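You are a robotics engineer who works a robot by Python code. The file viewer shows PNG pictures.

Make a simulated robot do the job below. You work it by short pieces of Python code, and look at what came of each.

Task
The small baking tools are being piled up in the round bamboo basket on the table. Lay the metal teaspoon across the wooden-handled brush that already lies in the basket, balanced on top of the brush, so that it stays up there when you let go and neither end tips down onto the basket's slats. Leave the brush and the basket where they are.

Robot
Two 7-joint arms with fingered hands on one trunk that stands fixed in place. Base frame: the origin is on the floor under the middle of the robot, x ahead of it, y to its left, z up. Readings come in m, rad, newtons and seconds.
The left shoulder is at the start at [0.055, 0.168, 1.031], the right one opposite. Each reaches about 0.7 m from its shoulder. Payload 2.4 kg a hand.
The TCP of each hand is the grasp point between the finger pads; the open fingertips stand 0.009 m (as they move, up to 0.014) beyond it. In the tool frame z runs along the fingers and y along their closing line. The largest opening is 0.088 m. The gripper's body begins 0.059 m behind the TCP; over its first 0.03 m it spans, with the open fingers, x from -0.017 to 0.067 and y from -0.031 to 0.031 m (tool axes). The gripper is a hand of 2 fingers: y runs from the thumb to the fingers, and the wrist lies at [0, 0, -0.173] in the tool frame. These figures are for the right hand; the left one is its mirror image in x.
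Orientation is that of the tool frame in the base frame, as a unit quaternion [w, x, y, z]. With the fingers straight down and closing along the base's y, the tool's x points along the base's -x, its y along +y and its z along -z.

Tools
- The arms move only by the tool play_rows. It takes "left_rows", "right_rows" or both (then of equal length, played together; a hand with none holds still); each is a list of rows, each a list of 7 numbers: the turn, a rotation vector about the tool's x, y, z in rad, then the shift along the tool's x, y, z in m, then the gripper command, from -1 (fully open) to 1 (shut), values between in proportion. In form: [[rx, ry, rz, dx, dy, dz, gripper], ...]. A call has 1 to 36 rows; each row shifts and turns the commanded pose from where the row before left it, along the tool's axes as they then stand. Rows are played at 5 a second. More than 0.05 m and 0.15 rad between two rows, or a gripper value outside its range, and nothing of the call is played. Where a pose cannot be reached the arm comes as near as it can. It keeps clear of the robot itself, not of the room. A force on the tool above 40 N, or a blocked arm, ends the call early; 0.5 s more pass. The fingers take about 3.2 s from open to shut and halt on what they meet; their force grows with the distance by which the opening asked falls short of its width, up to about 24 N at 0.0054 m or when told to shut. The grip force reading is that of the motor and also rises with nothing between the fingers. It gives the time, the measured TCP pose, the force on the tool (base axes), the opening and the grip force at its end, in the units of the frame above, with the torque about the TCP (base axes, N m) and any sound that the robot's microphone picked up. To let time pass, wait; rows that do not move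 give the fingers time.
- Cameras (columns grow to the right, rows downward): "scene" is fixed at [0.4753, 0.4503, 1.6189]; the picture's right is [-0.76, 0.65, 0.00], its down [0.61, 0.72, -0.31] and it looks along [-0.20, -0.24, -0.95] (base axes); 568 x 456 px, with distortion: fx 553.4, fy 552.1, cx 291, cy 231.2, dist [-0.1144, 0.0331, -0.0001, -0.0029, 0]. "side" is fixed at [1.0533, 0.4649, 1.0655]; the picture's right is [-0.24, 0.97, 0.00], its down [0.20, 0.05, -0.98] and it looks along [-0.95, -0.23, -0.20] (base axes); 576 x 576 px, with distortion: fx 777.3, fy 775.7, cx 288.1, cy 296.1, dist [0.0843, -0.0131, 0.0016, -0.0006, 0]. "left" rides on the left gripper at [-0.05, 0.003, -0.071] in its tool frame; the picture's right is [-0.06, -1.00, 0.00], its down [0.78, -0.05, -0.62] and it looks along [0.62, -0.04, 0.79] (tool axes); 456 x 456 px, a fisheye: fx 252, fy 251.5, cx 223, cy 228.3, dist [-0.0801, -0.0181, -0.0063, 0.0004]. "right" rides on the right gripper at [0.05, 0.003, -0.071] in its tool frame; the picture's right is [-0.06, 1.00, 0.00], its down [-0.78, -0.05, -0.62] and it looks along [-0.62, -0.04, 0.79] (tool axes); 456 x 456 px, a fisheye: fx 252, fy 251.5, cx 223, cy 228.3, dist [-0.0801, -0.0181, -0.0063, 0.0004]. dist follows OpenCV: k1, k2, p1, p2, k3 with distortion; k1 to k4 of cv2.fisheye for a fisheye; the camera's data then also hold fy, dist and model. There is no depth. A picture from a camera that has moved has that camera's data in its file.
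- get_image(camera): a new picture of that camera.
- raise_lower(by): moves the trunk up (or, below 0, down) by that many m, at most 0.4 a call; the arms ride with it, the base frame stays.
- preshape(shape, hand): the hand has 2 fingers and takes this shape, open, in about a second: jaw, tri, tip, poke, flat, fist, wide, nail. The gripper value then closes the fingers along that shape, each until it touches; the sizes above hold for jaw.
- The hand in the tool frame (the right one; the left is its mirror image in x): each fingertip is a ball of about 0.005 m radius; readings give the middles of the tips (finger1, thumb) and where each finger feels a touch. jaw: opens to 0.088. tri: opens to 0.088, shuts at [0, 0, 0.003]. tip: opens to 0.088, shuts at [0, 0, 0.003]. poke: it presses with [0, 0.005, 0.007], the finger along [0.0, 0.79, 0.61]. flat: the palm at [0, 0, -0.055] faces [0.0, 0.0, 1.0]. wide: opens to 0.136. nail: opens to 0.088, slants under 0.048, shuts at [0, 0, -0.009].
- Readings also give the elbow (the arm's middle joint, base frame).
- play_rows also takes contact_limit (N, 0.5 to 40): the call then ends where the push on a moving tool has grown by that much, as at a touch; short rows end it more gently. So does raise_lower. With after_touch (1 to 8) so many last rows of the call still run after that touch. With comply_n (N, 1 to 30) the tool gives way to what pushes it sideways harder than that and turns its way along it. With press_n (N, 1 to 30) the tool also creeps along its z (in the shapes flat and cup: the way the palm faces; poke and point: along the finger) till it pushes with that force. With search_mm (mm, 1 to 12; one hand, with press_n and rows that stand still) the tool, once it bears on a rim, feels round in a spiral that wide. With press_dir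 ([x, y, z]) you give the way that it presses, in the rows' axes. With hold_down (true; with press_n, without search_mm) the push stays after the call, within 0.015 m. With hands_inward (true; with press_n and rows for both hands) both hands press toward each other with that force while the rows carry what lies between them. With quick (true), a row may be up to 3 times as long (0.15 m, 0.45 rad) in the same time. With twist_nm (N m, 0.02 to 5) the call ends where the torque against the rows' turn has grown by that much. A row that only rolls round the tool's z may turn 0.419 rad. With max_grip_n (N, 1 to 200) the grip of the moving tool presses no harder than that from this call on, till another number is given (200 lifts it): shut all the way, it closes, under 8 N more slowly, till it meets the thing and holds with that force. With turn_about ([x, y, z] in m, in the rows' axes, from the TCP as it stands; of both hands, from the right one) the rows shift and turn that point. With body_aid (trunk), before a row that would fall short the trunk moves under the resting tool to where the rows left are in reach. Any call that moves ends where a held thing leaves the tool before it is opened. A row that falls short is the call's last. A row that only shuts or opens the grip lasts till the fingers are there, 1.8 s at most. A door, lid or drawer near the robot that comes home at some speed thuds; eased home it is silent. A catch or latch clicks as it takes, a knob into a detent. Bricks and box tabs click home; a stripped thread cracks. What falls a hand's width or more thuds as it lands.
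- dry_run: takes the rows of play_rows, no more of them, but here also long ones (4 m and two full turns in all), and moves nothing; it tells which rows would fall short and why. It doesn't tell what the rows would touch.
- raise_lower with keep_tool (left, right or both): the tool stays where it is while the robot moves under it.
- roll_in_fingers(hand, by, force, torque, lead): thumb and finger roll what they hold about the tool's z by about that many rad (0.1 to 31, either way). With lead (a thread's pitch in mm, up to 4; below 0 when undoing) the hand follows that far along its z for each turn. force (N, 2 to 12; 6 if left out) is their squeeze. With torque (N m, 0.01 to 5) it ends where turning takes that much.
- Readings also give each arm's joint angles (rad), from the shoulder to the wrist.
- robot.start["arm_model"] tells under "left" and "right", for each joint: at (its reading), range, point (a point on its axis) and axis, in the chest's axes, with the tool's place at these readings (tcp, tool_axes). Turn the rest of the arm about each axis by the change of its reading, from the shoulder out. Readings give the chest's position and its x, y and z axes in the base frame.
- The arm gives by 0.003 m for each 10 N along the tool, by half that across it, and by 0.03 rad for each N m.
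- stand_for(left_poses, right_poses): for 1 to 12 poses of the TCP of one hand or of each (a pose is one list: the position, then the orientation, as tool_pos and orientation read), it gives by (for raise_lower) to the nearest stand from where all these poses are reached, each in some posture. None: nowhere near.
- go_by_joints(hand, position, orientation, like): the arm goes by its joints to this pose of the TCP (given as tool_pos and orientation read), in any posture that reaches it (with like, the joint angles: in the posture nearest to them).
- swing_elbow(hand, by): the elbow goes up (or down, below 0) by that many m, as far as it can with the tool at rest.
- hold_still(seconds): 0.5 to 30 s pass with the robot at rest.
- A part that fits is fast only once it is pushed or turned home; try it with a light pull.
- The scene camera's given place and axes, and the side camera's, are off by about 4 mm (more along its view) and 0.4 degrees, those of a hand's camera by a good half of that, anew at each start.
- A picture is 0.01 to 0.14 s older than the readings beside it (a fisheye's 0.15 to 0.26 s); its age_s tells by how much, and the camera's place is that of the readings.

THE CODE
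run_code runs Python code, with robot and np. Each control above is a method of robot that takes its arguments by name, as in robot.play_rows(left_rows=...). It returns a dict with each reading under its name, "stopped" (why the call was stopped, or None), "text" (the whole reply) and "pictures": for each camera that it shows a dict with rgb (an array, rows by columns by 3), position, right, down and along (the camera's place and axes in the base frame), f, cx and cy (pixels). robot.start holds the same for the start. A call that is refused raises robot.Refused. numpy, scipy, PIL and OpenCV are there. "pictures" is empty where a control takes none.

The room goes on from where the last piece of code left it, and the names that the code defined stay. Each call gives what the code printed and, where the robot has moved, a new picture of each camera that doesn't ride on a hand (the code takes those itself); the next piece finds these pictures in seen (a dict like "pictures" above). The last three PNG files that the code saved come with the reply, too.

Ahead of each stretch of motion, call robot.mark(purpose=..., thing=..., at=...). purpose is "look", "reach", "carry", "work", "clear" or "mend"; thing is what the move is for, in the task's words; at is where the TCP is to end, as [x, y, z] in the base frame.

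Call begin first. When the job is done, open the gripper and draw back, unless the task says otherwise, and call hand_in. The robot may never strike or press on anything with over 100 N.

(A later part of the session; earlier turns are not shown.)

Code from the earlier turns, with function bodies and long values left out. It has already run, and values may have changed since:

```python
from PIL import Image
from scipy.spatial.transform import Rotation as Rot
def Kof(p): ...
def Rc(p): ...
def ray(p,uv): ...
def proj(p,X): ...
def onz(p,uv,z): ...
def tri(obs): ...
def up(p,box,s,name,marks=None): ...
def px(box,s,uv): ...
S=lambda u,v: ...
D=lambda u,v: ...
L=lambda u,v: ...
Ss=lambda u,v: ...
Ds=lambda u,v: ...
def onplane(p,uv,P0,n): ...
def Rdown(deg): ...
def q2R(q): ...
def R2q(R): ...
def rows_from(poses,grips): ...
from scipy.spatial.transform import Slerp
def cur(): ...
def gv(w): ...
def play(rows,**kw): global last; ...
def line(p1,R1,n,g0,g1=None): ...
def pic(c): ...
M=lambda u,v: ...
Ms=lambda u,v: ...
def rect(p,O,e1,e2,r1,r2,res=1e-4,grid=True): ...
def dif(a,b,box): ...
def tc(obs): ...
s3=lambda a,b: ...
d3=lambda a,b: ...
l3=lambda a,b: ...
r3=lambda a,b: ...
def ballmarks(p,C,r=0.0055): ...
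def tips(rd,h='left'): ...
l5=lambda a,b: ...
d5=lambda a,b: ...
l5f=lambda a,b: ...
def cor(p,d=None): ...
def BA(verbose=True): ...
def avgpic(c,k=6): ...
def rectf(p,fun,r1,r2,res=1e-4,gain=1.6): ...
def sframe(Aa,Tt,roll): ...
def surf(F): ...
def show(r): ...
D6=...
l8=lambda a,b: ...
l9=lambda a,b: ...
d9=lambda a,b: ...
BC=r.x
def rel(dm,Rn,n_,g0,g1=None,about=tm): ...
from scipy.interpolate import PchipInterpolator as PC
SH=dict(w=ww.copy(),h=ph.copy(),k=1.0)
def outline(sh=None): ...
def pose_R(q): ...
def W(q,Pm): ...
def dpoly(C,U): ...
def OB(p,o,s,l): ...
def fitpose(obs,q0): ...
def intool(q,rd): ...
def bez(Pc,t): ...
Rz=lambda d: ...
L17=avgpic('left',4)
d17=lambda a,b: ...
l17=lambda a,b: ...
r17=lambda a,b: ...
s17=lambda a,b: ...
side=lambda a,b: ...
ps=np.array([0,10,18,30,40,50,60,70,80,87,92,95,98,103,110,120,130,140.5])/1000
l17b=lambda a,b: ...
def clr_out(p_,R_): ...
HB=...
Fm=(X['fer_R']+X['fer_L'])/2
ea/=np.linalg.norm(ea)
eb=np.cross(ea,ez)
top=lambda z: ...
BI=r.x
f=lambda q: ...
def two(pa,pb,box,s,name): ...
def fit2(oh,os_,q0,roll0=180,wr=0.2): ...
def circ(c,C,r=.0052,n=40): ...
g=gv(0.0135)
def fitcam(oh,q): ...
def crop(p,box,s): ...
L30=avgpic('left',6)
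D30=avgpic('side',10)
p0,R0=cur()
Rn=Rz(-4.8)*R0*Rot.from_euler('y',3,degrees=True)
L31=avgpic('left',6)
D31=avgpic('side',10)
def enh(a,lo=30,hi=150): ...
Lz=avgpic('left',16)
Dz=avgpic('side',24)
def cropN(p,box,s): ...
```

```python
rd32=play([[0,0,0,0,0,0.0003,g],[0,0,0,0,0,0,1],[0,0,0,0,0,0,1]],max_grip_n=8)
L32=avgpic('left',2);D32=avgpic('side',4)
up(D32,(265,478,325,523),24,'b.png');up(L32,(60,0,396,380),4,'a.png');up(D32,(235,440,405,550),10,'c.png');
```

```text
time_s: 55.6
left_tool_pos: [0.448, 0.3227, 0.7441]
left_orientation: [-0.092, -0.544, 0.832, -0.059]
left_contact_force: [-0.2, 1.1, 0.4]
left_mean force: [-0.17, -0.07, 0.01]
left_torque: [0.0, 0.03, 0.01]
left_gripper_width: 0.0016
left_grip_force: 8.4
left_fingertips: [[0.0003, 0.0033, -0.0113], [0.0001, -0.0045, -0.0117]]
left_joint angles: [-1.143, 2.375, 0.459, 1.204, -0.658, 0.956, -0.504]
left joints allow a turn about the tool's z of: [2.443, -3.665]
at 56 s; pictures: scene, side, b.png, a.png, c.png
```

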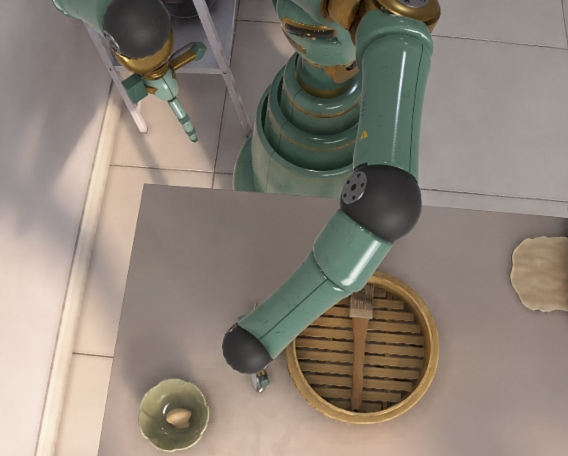

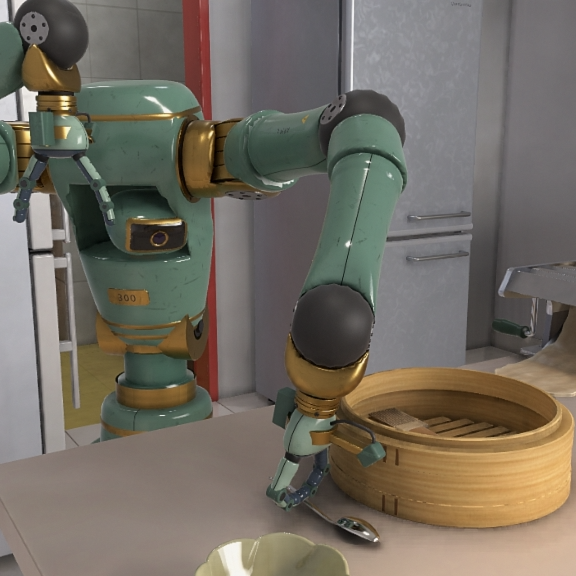

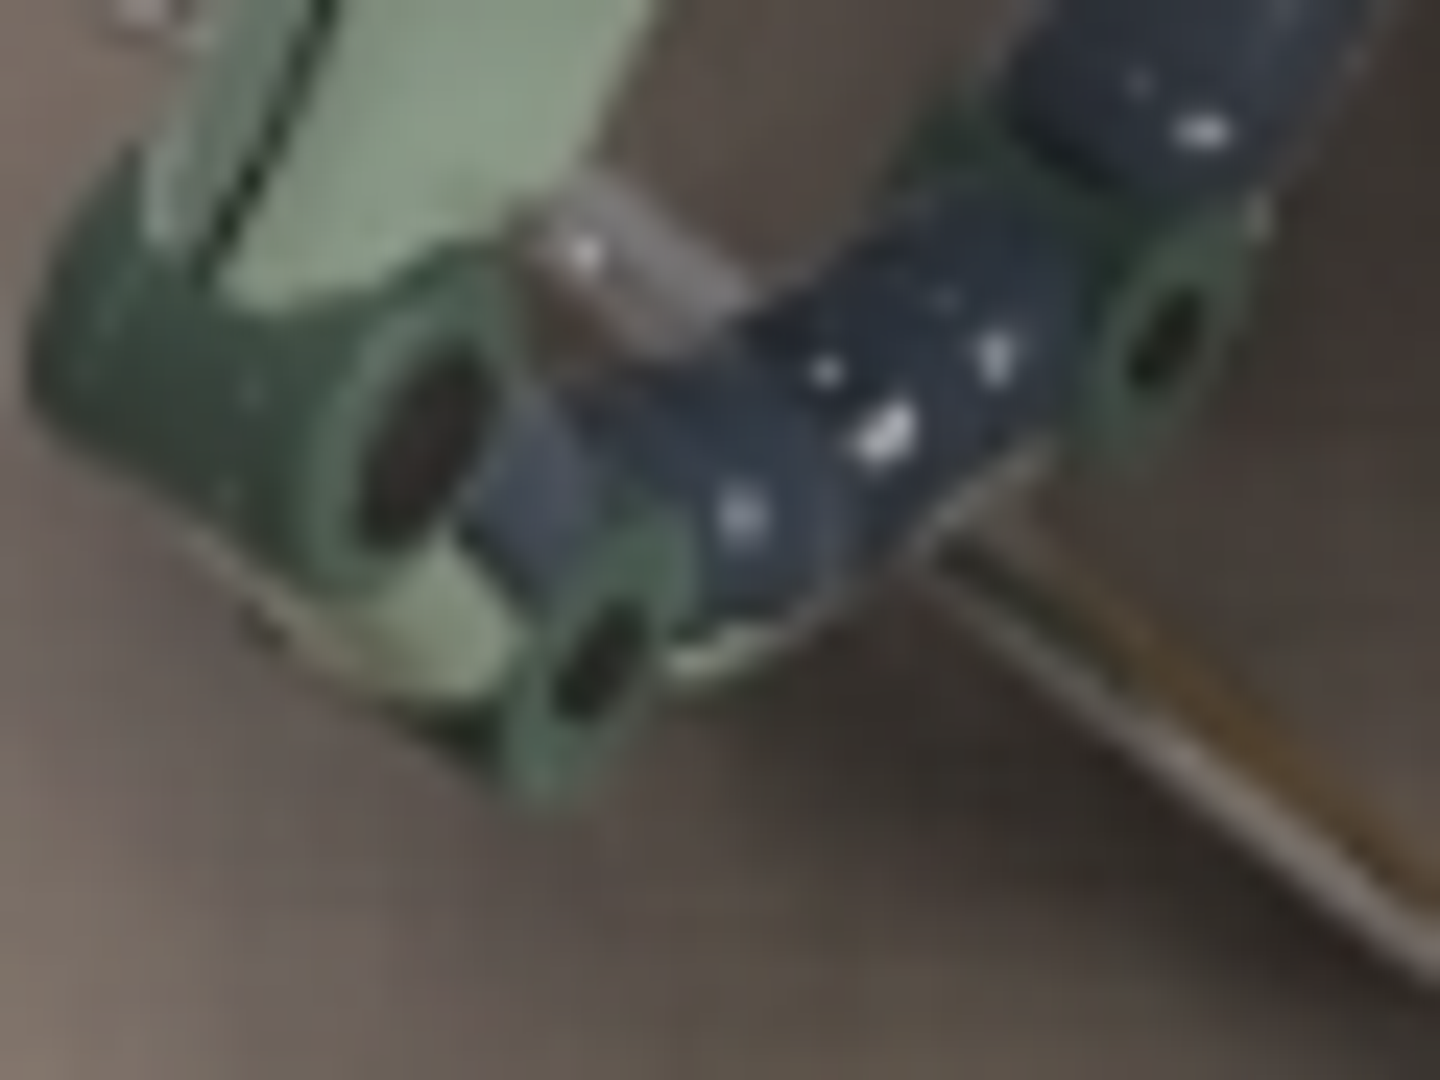

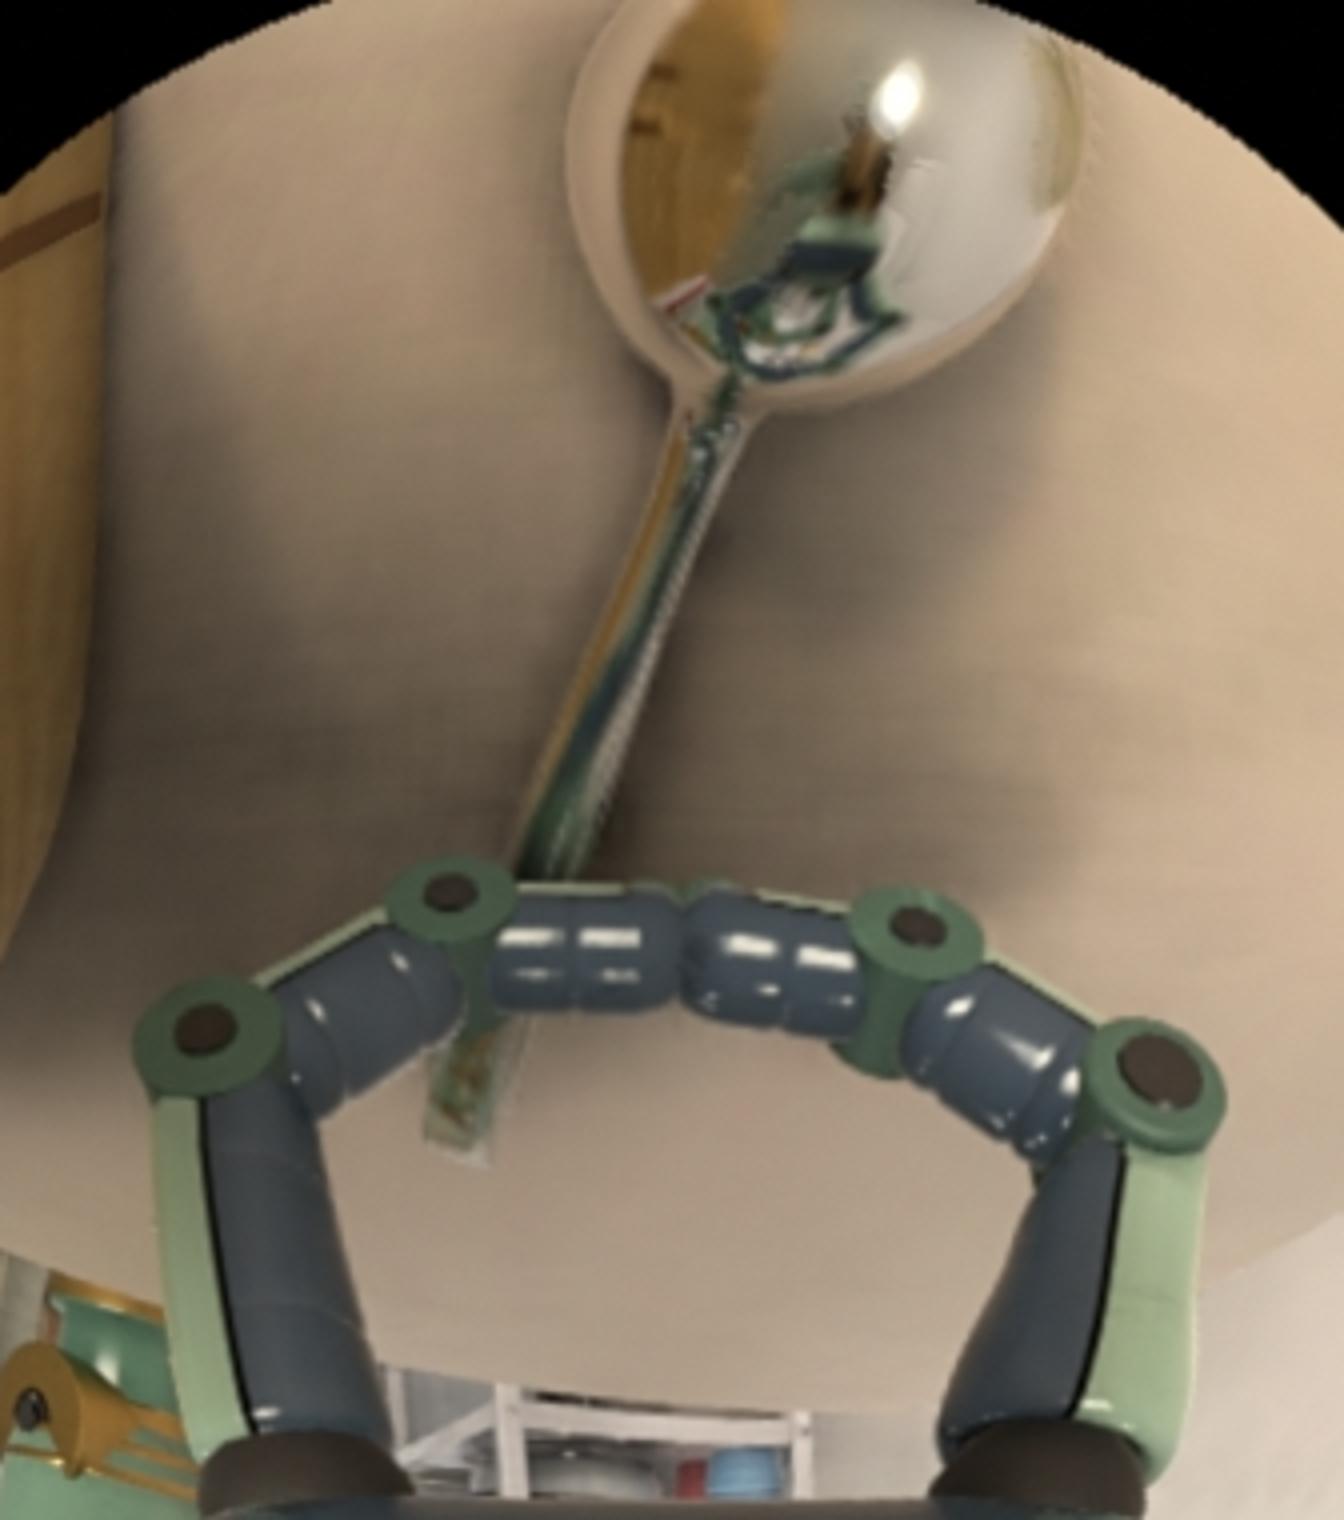

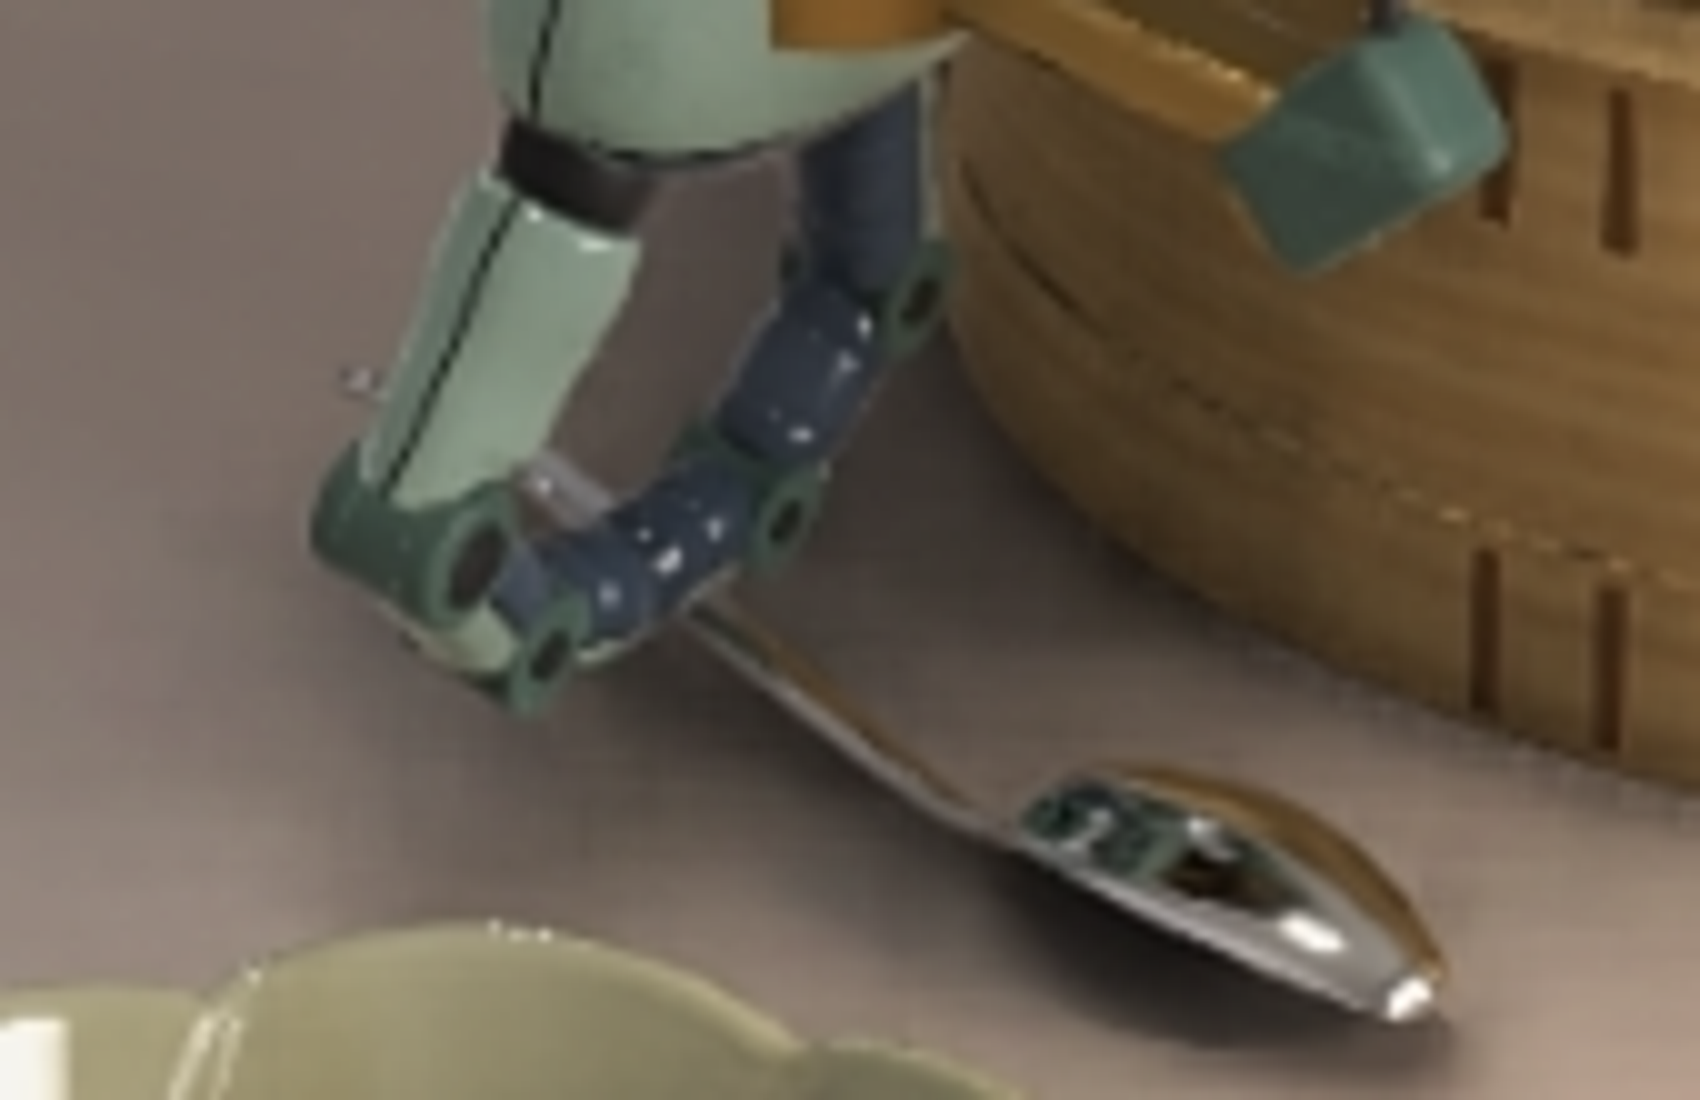

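```python
L32=avgpic('left',6);D32=avgpic('side',12);R32=avgpic('right',6)
up(L32,(60,0,396,380),4,'a.png');up(D32,(235,440,405,550),10,'c.png');up(R32,(350,140,430,220),14,'b.png');
```

```text
at 56 s; pictures: a.png, c.png, b.png
```

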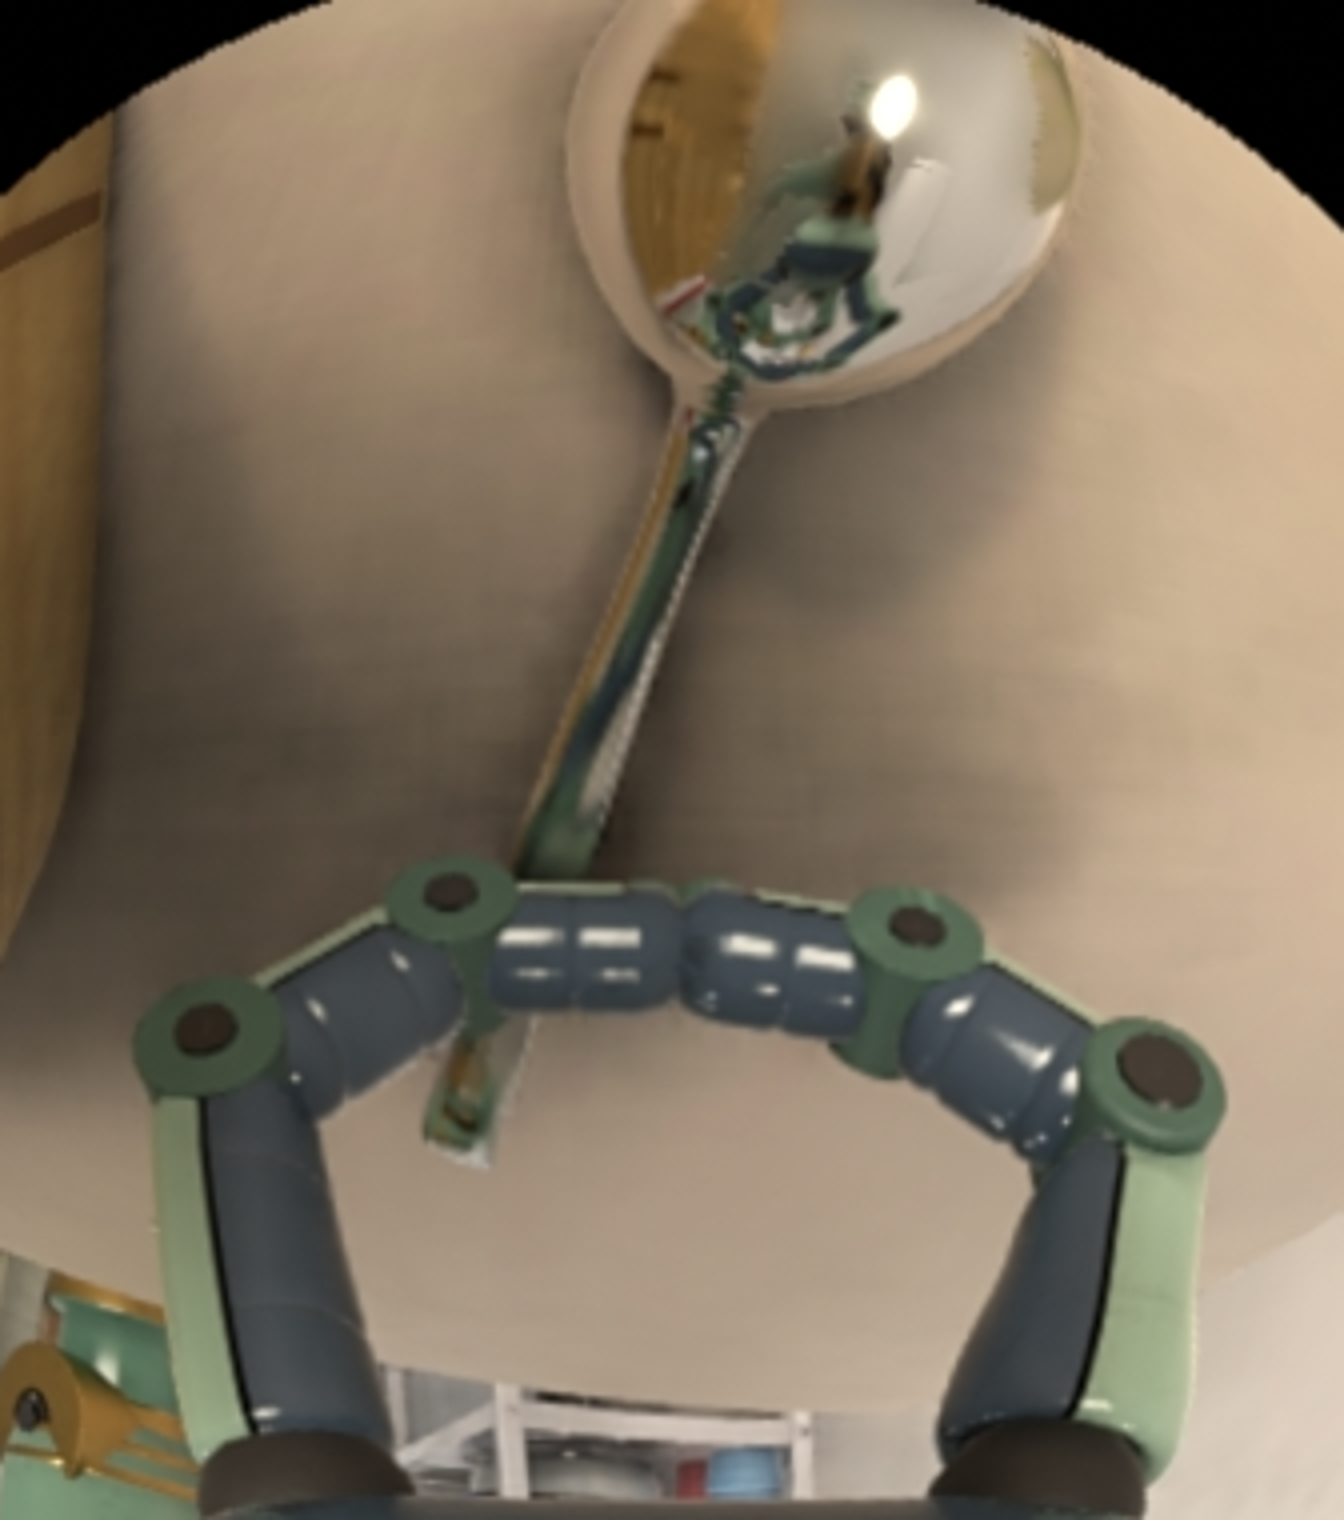

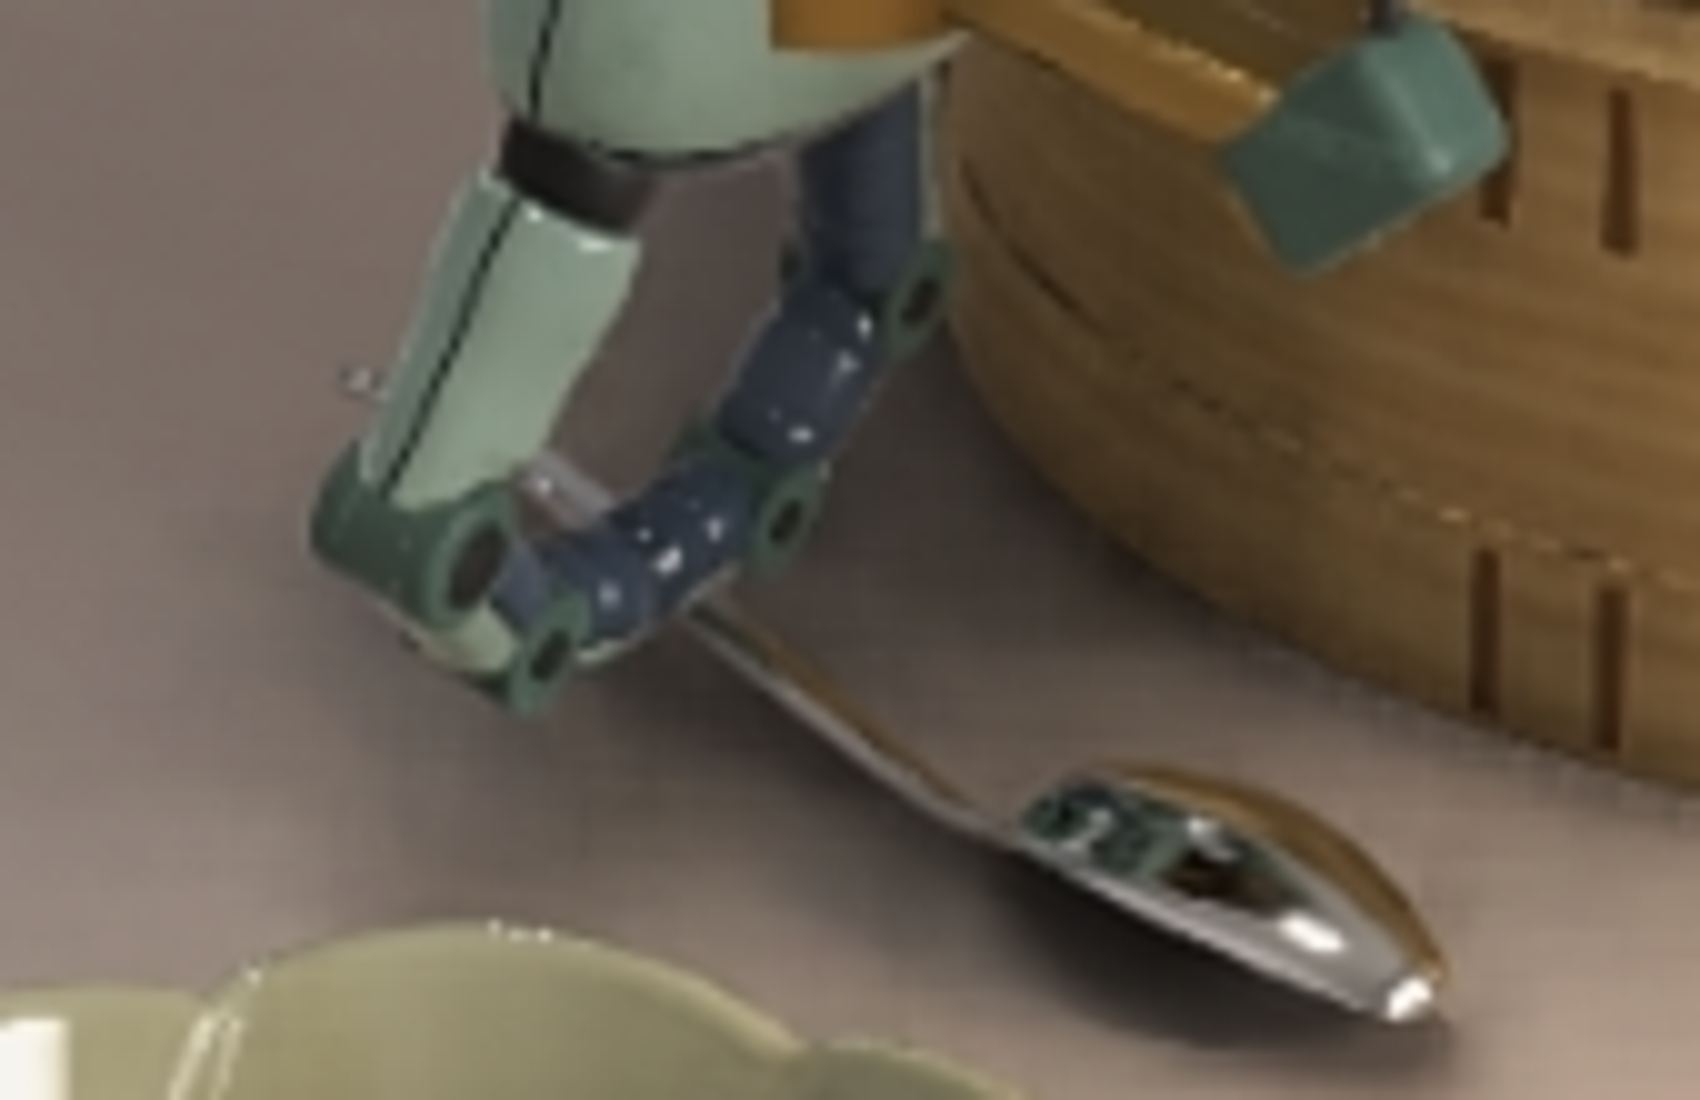

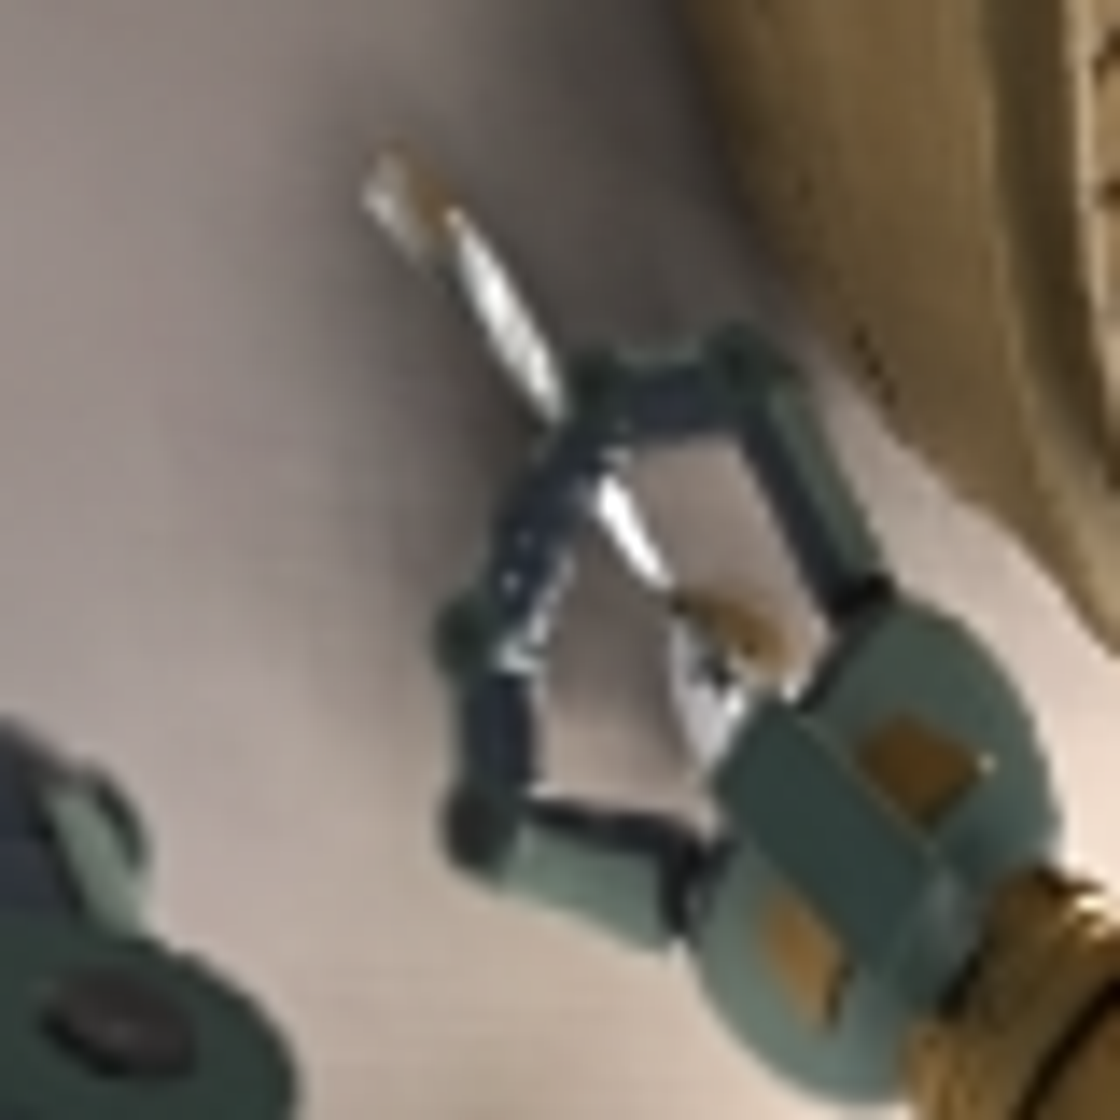

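```python
oh=OB(L32,(60,0),4,[(423,1140),(432,1070),(520,850),(570,710),(630,560),(672,400),(635,345),(585,250),(566,150),(595,30),(487,1168),(512,1090),(597,850),(640,720),(697,560),(765,420),(860,403),(960,345),(1050,235),(1088,110),(455,1155)])
os_=OB(D32,(235,440),10,[(340,378),(365,398),(560,450),(600,482),(530,492),(570,522),(750,610),(870,712),(970,798),(700,640),(820,735),(950,828),(1020,855),(1120,910),(1250,972),(1380,1022),(1425,1018)])
q32,d32=fit2(oh,os_,np.array([0.41,0.29,0.745,52,-2,165]),wr=0.)
ch=cor(L32);ch['position']=ch['position']+d32
up(L32,(60,0,396,340),4,'a.png',proj(ch,W(q32,outline())));up(D32,(235,440,405,550),10,'b.png',proj(cor(D32),W(q32,outline())))
O=W(q32,outline());print('lowest',O[:,2].min(),outline()[O[:,2].argmin()])
for s in [0,.02,.04,.05,.06,.07,.087,.1,.117,.14]:
    w=W(q32,np.array([s,0,float(PC(ps,SH['h'])(s))]));print(s,w,np.linalg.norm(w[:2]-BC[:2]).round(4))
```

```text
[  0.4079   0.2878   0.7494  53.1785  -1.6056 164.0448   0.0002   0.0017  -0.0008] 1.6
lowest 0.7409888566087296 [ 0.0878 -0.0018  0.0057]
0 [0.4078 0.2879 0.7501] 0.1755
0.02 [0.4195 0.3042 0.7508] 0.1668
0.04 [0.4318 0.3198 0.7486] 0.161
0.05 [0.4381 0.3275 0.7467] 0.1592
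0.06 [0.4444 0.3353 0.7452] 0.1579
0.07 [0.4507 0.3431 0.7437] 0.1572
0.087 [0.4612 0.3563 0.7415] 0.1574
0.1 [0.4682 0.3674 0.7448] 0.1573
0.117 [0.4781 0.3813 0.7456] 0.1598
0.14 [0.4917 0.3998 0.7457] 0.1663
at 56 s; pictures: a.png, b.png
```

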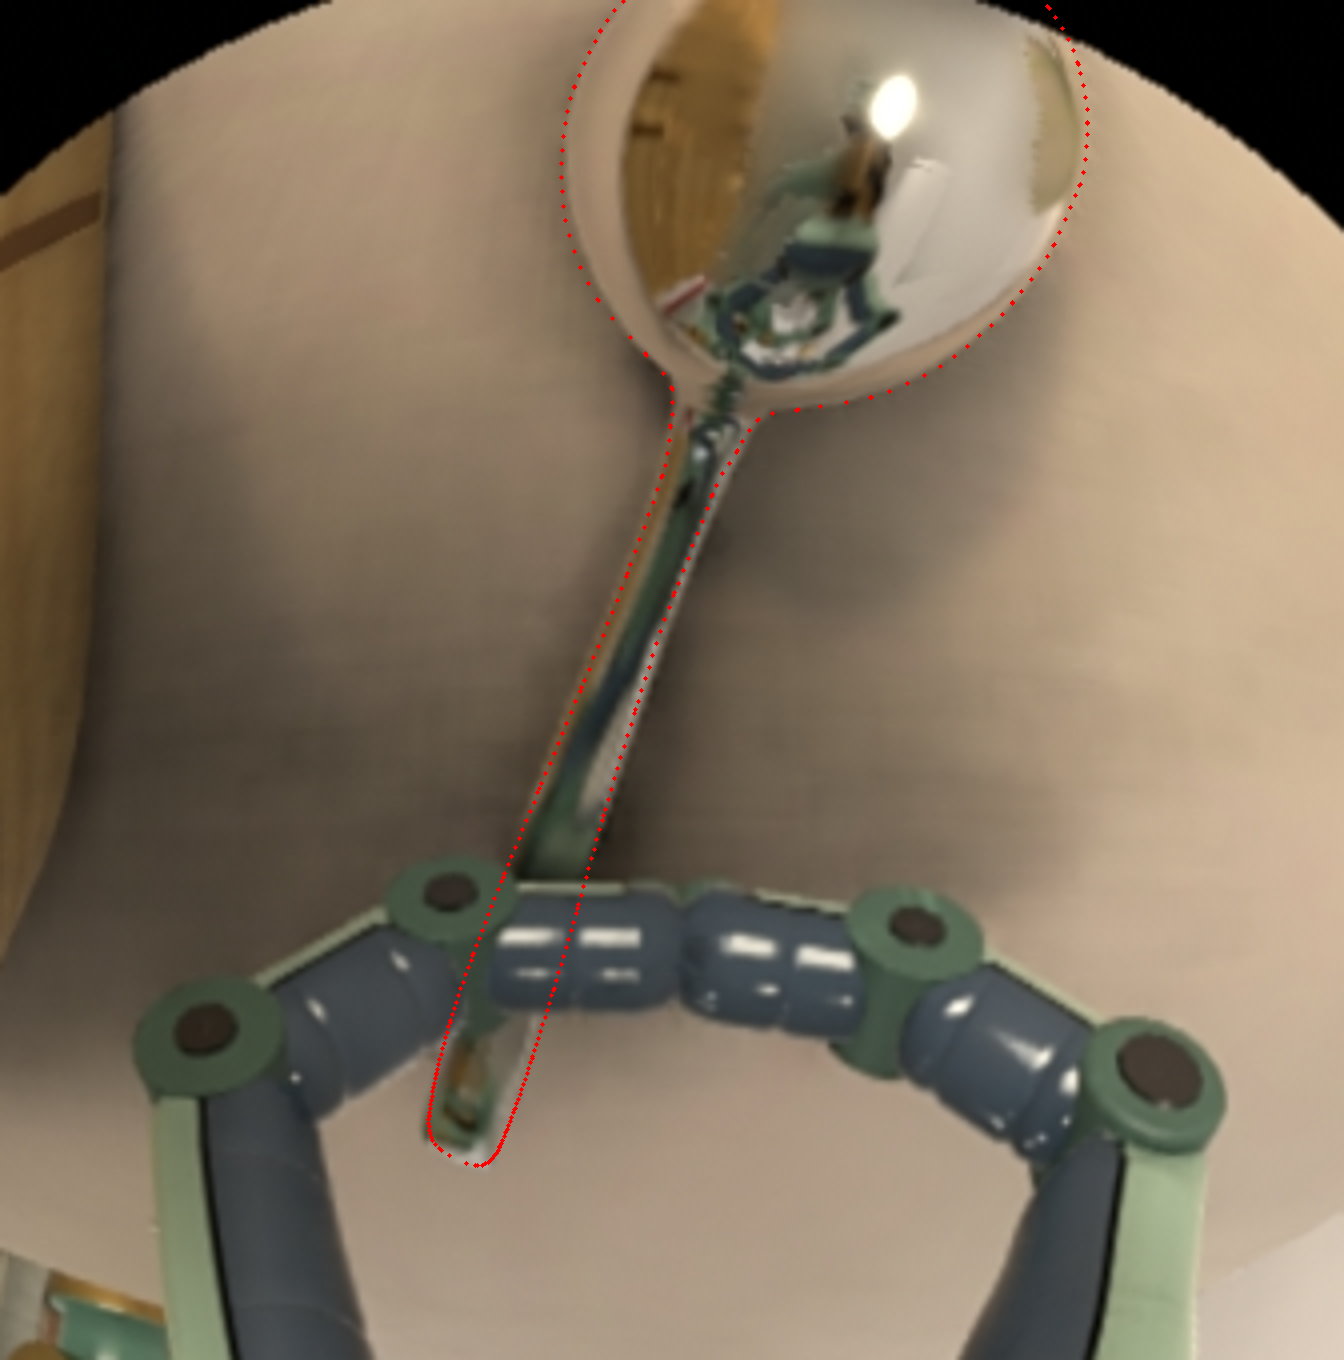

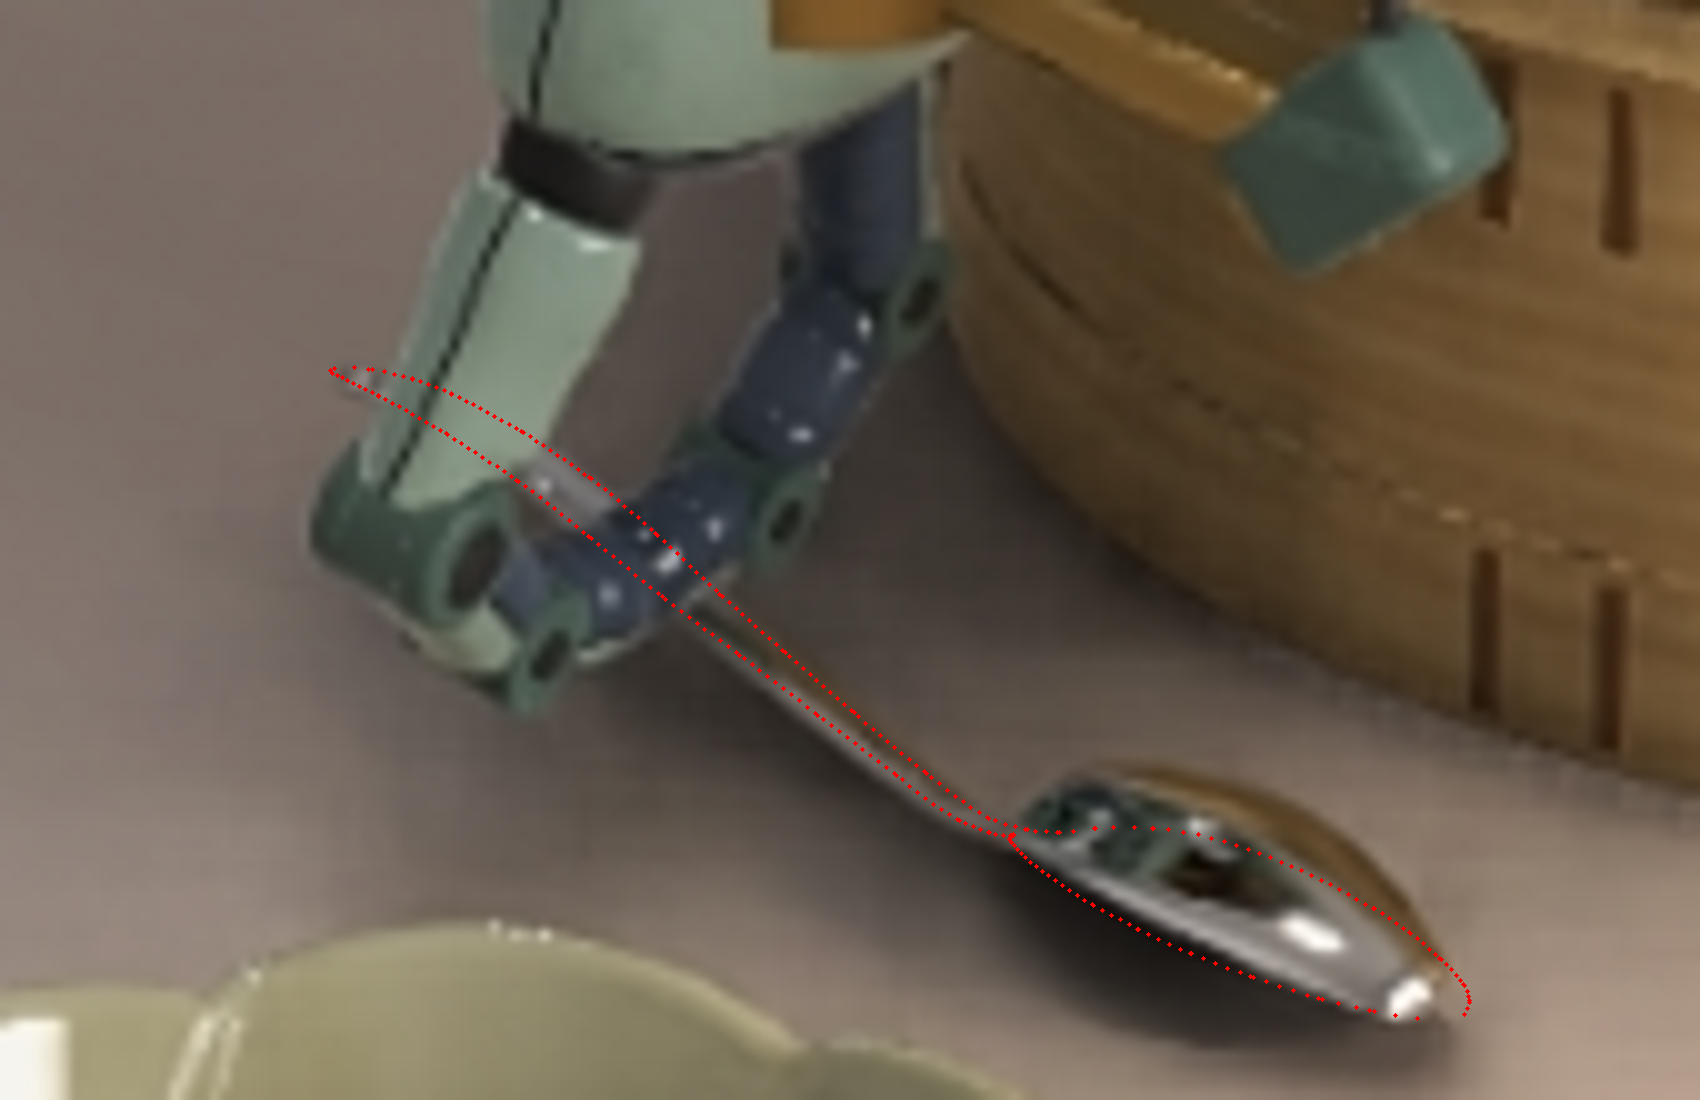

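```python
print(BC,BI);print(HB)
def HBo(D):
    H=HB.copy();m=(H[:,1]>.03)&(H[:,2]>-.045);H[m,1]+=np.interp(D,[.008,.024,.06,.1],[-.004,0,.008,.011]);return H
def clr2(p_,R_,D):
    H=HBo(D);Q=p_+R_.apply(H[:,:3]);rr=np.minimum(np.linalg.norm(Q[:,:2]-BC[:2],axis=1),np.linalg.norm(Q[:,:2]-BI[:2],axis=1))
    d=np.minimum(np.hypot(np.maximum(rr-.113,0),np.maximum(Q[:,2]-.806,0)),np.hypot(np.maximum(rr-.102,0),np.maximum(Q[:,2]-.814,0)))-H[:,3]
    return d.min().round(4)
neck=W(q32,np.array([.088,0,.0057]));yw=40
eu=np.array([np.cos(np.radians(yw)),np.sin(np.radians(yw)),0])
P1=neck+0.028*eu;P1[2]=0.757
R1_=Rdown(180+yw)*Rot.from_euler('y',3,degrees=True)
p0,R0=cur();n=10;t=np.linspace(0,1,n+1);s=0.4*t+0.6*(3*t**2-2*t**3);sl=Slerp([0,1],Rot.concatenate([R0,R1_]))
Pc=[p0,p0+[0.003,-0.002,0.022],P1+[0.0,-0.025,0.006],P1]
poses=[(bez(Pc,k),sl(min(k,1))) for k in s]
op=np.interp(t,[0,.2,.9,1],[0,0,.046,.046])
for (p_,R_),o in zip(poses,op): print(p_,round(o,4),clr2(p_,R_,o+.011))
rowsA=rows_from(poses,[gv(o) for o in op[1:]]);print(robot.dry_run(left_rows=rowsA)['text'])
```

```text
[0.3321 0.4463 0.8134 0.0994] [0.3333 0.445  0.8136 0.097 ]
[[-0.004   0.0378 -0.0315  0.0065]
 [-0.004   0.0264 -0.0126  0.0058]
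 [-0.004   0.029  -0.05    0.007 ]
 [-0.004  -0.039  -0.0315  0.0075]
 [-0.004  -0.028  -0.0126  0.006 ]
 [-0.004  -0.029  -0.05    0.007 ]
 [ 0.004   0.0378 -0.0315  0.0065]
 [ 0.004   0.0264 -0.0126  0.0058]
 [ 0.004   0.029  -0.05    0.007 ]
 [ 0.004  -0.039  -0.0315  0.0075]
 [ 0.004  -0.028  -0.0126  0.006 ]
 [ 0.004  -0.029  -0.05    0.007 ]
 [ 0.018   0.     -0.062   0.    ]
 [ 0.018   0.     -0.075   0.    ]
 [ 0.0166  0.0119 -0.062   0.    ]
 [ 0.0166  0.0119 -0.075   0.    ]
 [ 0.0127  0.0219 -0.062   0.    ]
 [ 0.0127  0.0219 -0.075   0.    ]
 [ 0.0069  0.0286 -0.062   0.    ]
 [ 0.0069  0.0286 -0.075   0.    ]
 [ 0.      0.031  -0.062   0.    ]
 [ 0.      0.031  -0.075   0.    ]
 [-0.0069  0.0286 -0.062   0.    ]
 [-0.0069  0.0286 -0.075   0.    ]
 [-0.0127  0.0219 -0.062   0.    ]
 [-0.0127  0.0219 -0.075   0.    ]
 [-0.0166  0.0119 -0.062   0.    ]
 [-0.0166  0.0119 -0.075   0.    ]
 [-0.018   0.     -0.062   0.    ]
 [-0.018   0.     -0.075   0.    ]
 [-0.0166 -0.0119 -0.062   0.    ]
 [-0.0166 -0.0119 -0.075   0.    ]
 [-0.0127 -0.0219 -0.062   0.    ]
 [-0.0127 -0.0219 -0.075   0.    ]
 [-0.0069 -0.0286 -0.062   0.    ]
 [-0.0069 -0.0286 -0.075   0.    ]
 [-0.     -0.031  -0.062   0.    ]
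 [-0.     -0.031  -0.075   0.    ]
 [ 0.0069 -0.0286 -0.062   0.    ]
 [ 0.0069 -0.0286 -0.075   0.    ]
 [ 0.0127 -0.0219 -0.062   0.    ]
 [ 0.0127 -0.0219 -0.075   0.    ]
 [ 0.0166 -0.0119 -0.062   0.    ]
 [ 0.0166 -0.0119 -0.075   0.    ]
 [-0.056  -0.005  -0.067   0.    ]
 [-0.056   0.011  -0.067   0.    ]
 [-0.044  -0.005  -0.075   0.    ]
 [-0.044   0.011  -0.075   0.    ]
 [-0.068  -0.005  -0.083   0.    ]
 [-0.068   0.011  -0.083   0.    ]]
[0.448  0.3227 0.7441] 0.0 0.0123
[0.4488 0.3227 0.7476] 0.0 0.0128
[0.4509 0.3237 0.752 ] 0.0 0.0135
[0.4548 0.3265 0.7562] 0.0066 0.0126
[0.4603 0.3316 0.7594] 0.0131 0.0118
[0.4668 0.3388 0.7611] 0.0197 0.0115
[0.4731 0.3473 0.7613] 0.0263 0.0102
[0.4782 0.3561 0.7606] 0.0329 0.009
[0.4815 0.3643 0.7593] 0.0394 0.0076
[0.483  0.3708 0.758 ] 0.046 0.0058
[0.4833 0.3751 0.757 ] 0.046 0.0052
left hand would fall short: row 9 (row 9: joint 1, 2 at its end (1 is at the shoulder); short by 0.008 m and 0.035 rad; another posture of the arm reaches the last pose; with body_aid the robot looks for a place from which the rows are in reach)
left fingertips at the last pose, as now bent (base frame): [[0.482, 0.377, 0.766], [0.487, 0.371, 0.766]]
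at 56 s; pictures: scene, side
```

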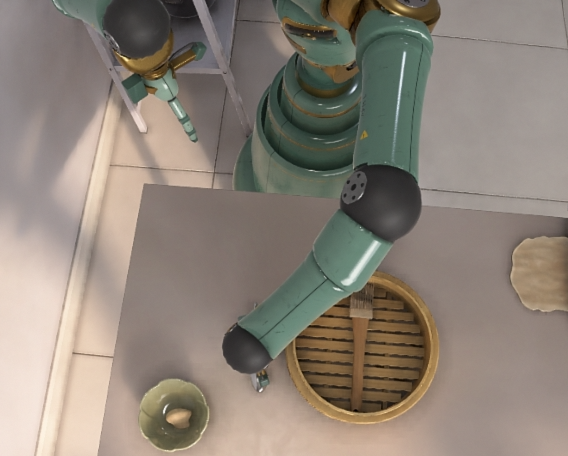

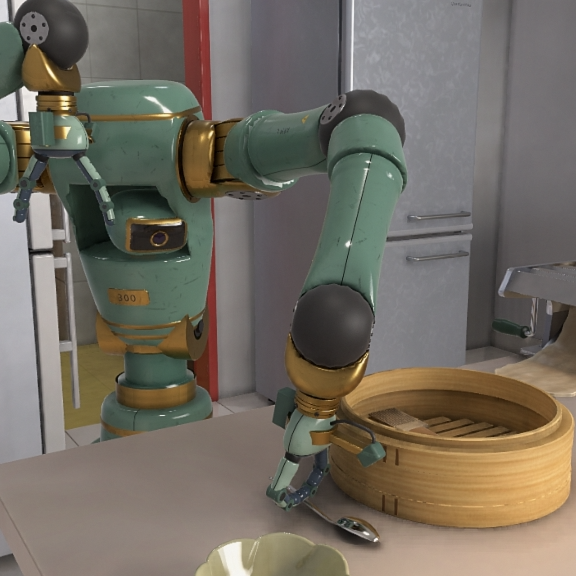

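```python
AM=robot.start['arm_model']['left'];print(AM)
def R2q(R_): x,y,z,w=R_.as_quat();return [float(w),float(x),float(y),float(z)]
Pg=P1.copy();Pg[2]=0.736
th=np.radians(20);es=np.sin(th)*ea+np.cos(th)*eb;yawP=np.degrees(np.arctan2(es[1],es[0]));print(yawP)
Pp=Fm+0.023*es;Pp[2]=0.768;Rp=Rdown(180+yawP)*Rot.from_euler('y',9,degrees=True)
r=robot.stand_for(left_poses=[[*map(float,Pg),*R2q(R1_)],[*map(float,Pp),*R2q(Rp)]]);print(r['text'])
```

```text
{'at': [0.24103, 1.75423, 0.41696, 1.81043, -1.24267, 2.01568, -1.22644], 'range': [[-1.15192, 2.96706], [-0.40143, 2.56563], [-2.56563, 2.56563], [0.03491, 2.51327], [-2.86234, 2.86234], [-2.00713, 2.00713], [-3.00197, 3.00197]], 'point': [[0.0165, 0.1018, 0.0002], [0.0165, 0.1659, 0.0003], [0.0129, 0.2456, 0.0149], [0.0262, 0.4296, 0.0654], [0.0924, 0.4309, 0.1179], [0.2245, 0.379, 0.2108], [0.2325, 0.3792, 0.1564]], 'axis': [[0.0003, -1.0, -0.0018], [0.9703, -0.0002, 0.242], [0.0444, -0.9829, -0.1788], [0.6104, 0.1684, -0.774], [-0.7788, 0.3059, -0.5477], [0.3336, 0.9413, 0.0515], [-0.1445, -0.003, 0.9895]], 'slides': [False, False, False, False, False, False, False], 'tcp': [0.2495, 0.3795, 0.0395], 'tool_axes': [[-0.9895, 0.0, -0.1445], [-0.0004, 1.0, 0.0029], [0.1445, 0.003, -0.9895]]}
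154.56572075914696
by: -0.2
at 56 s; pictures: scene, side
```

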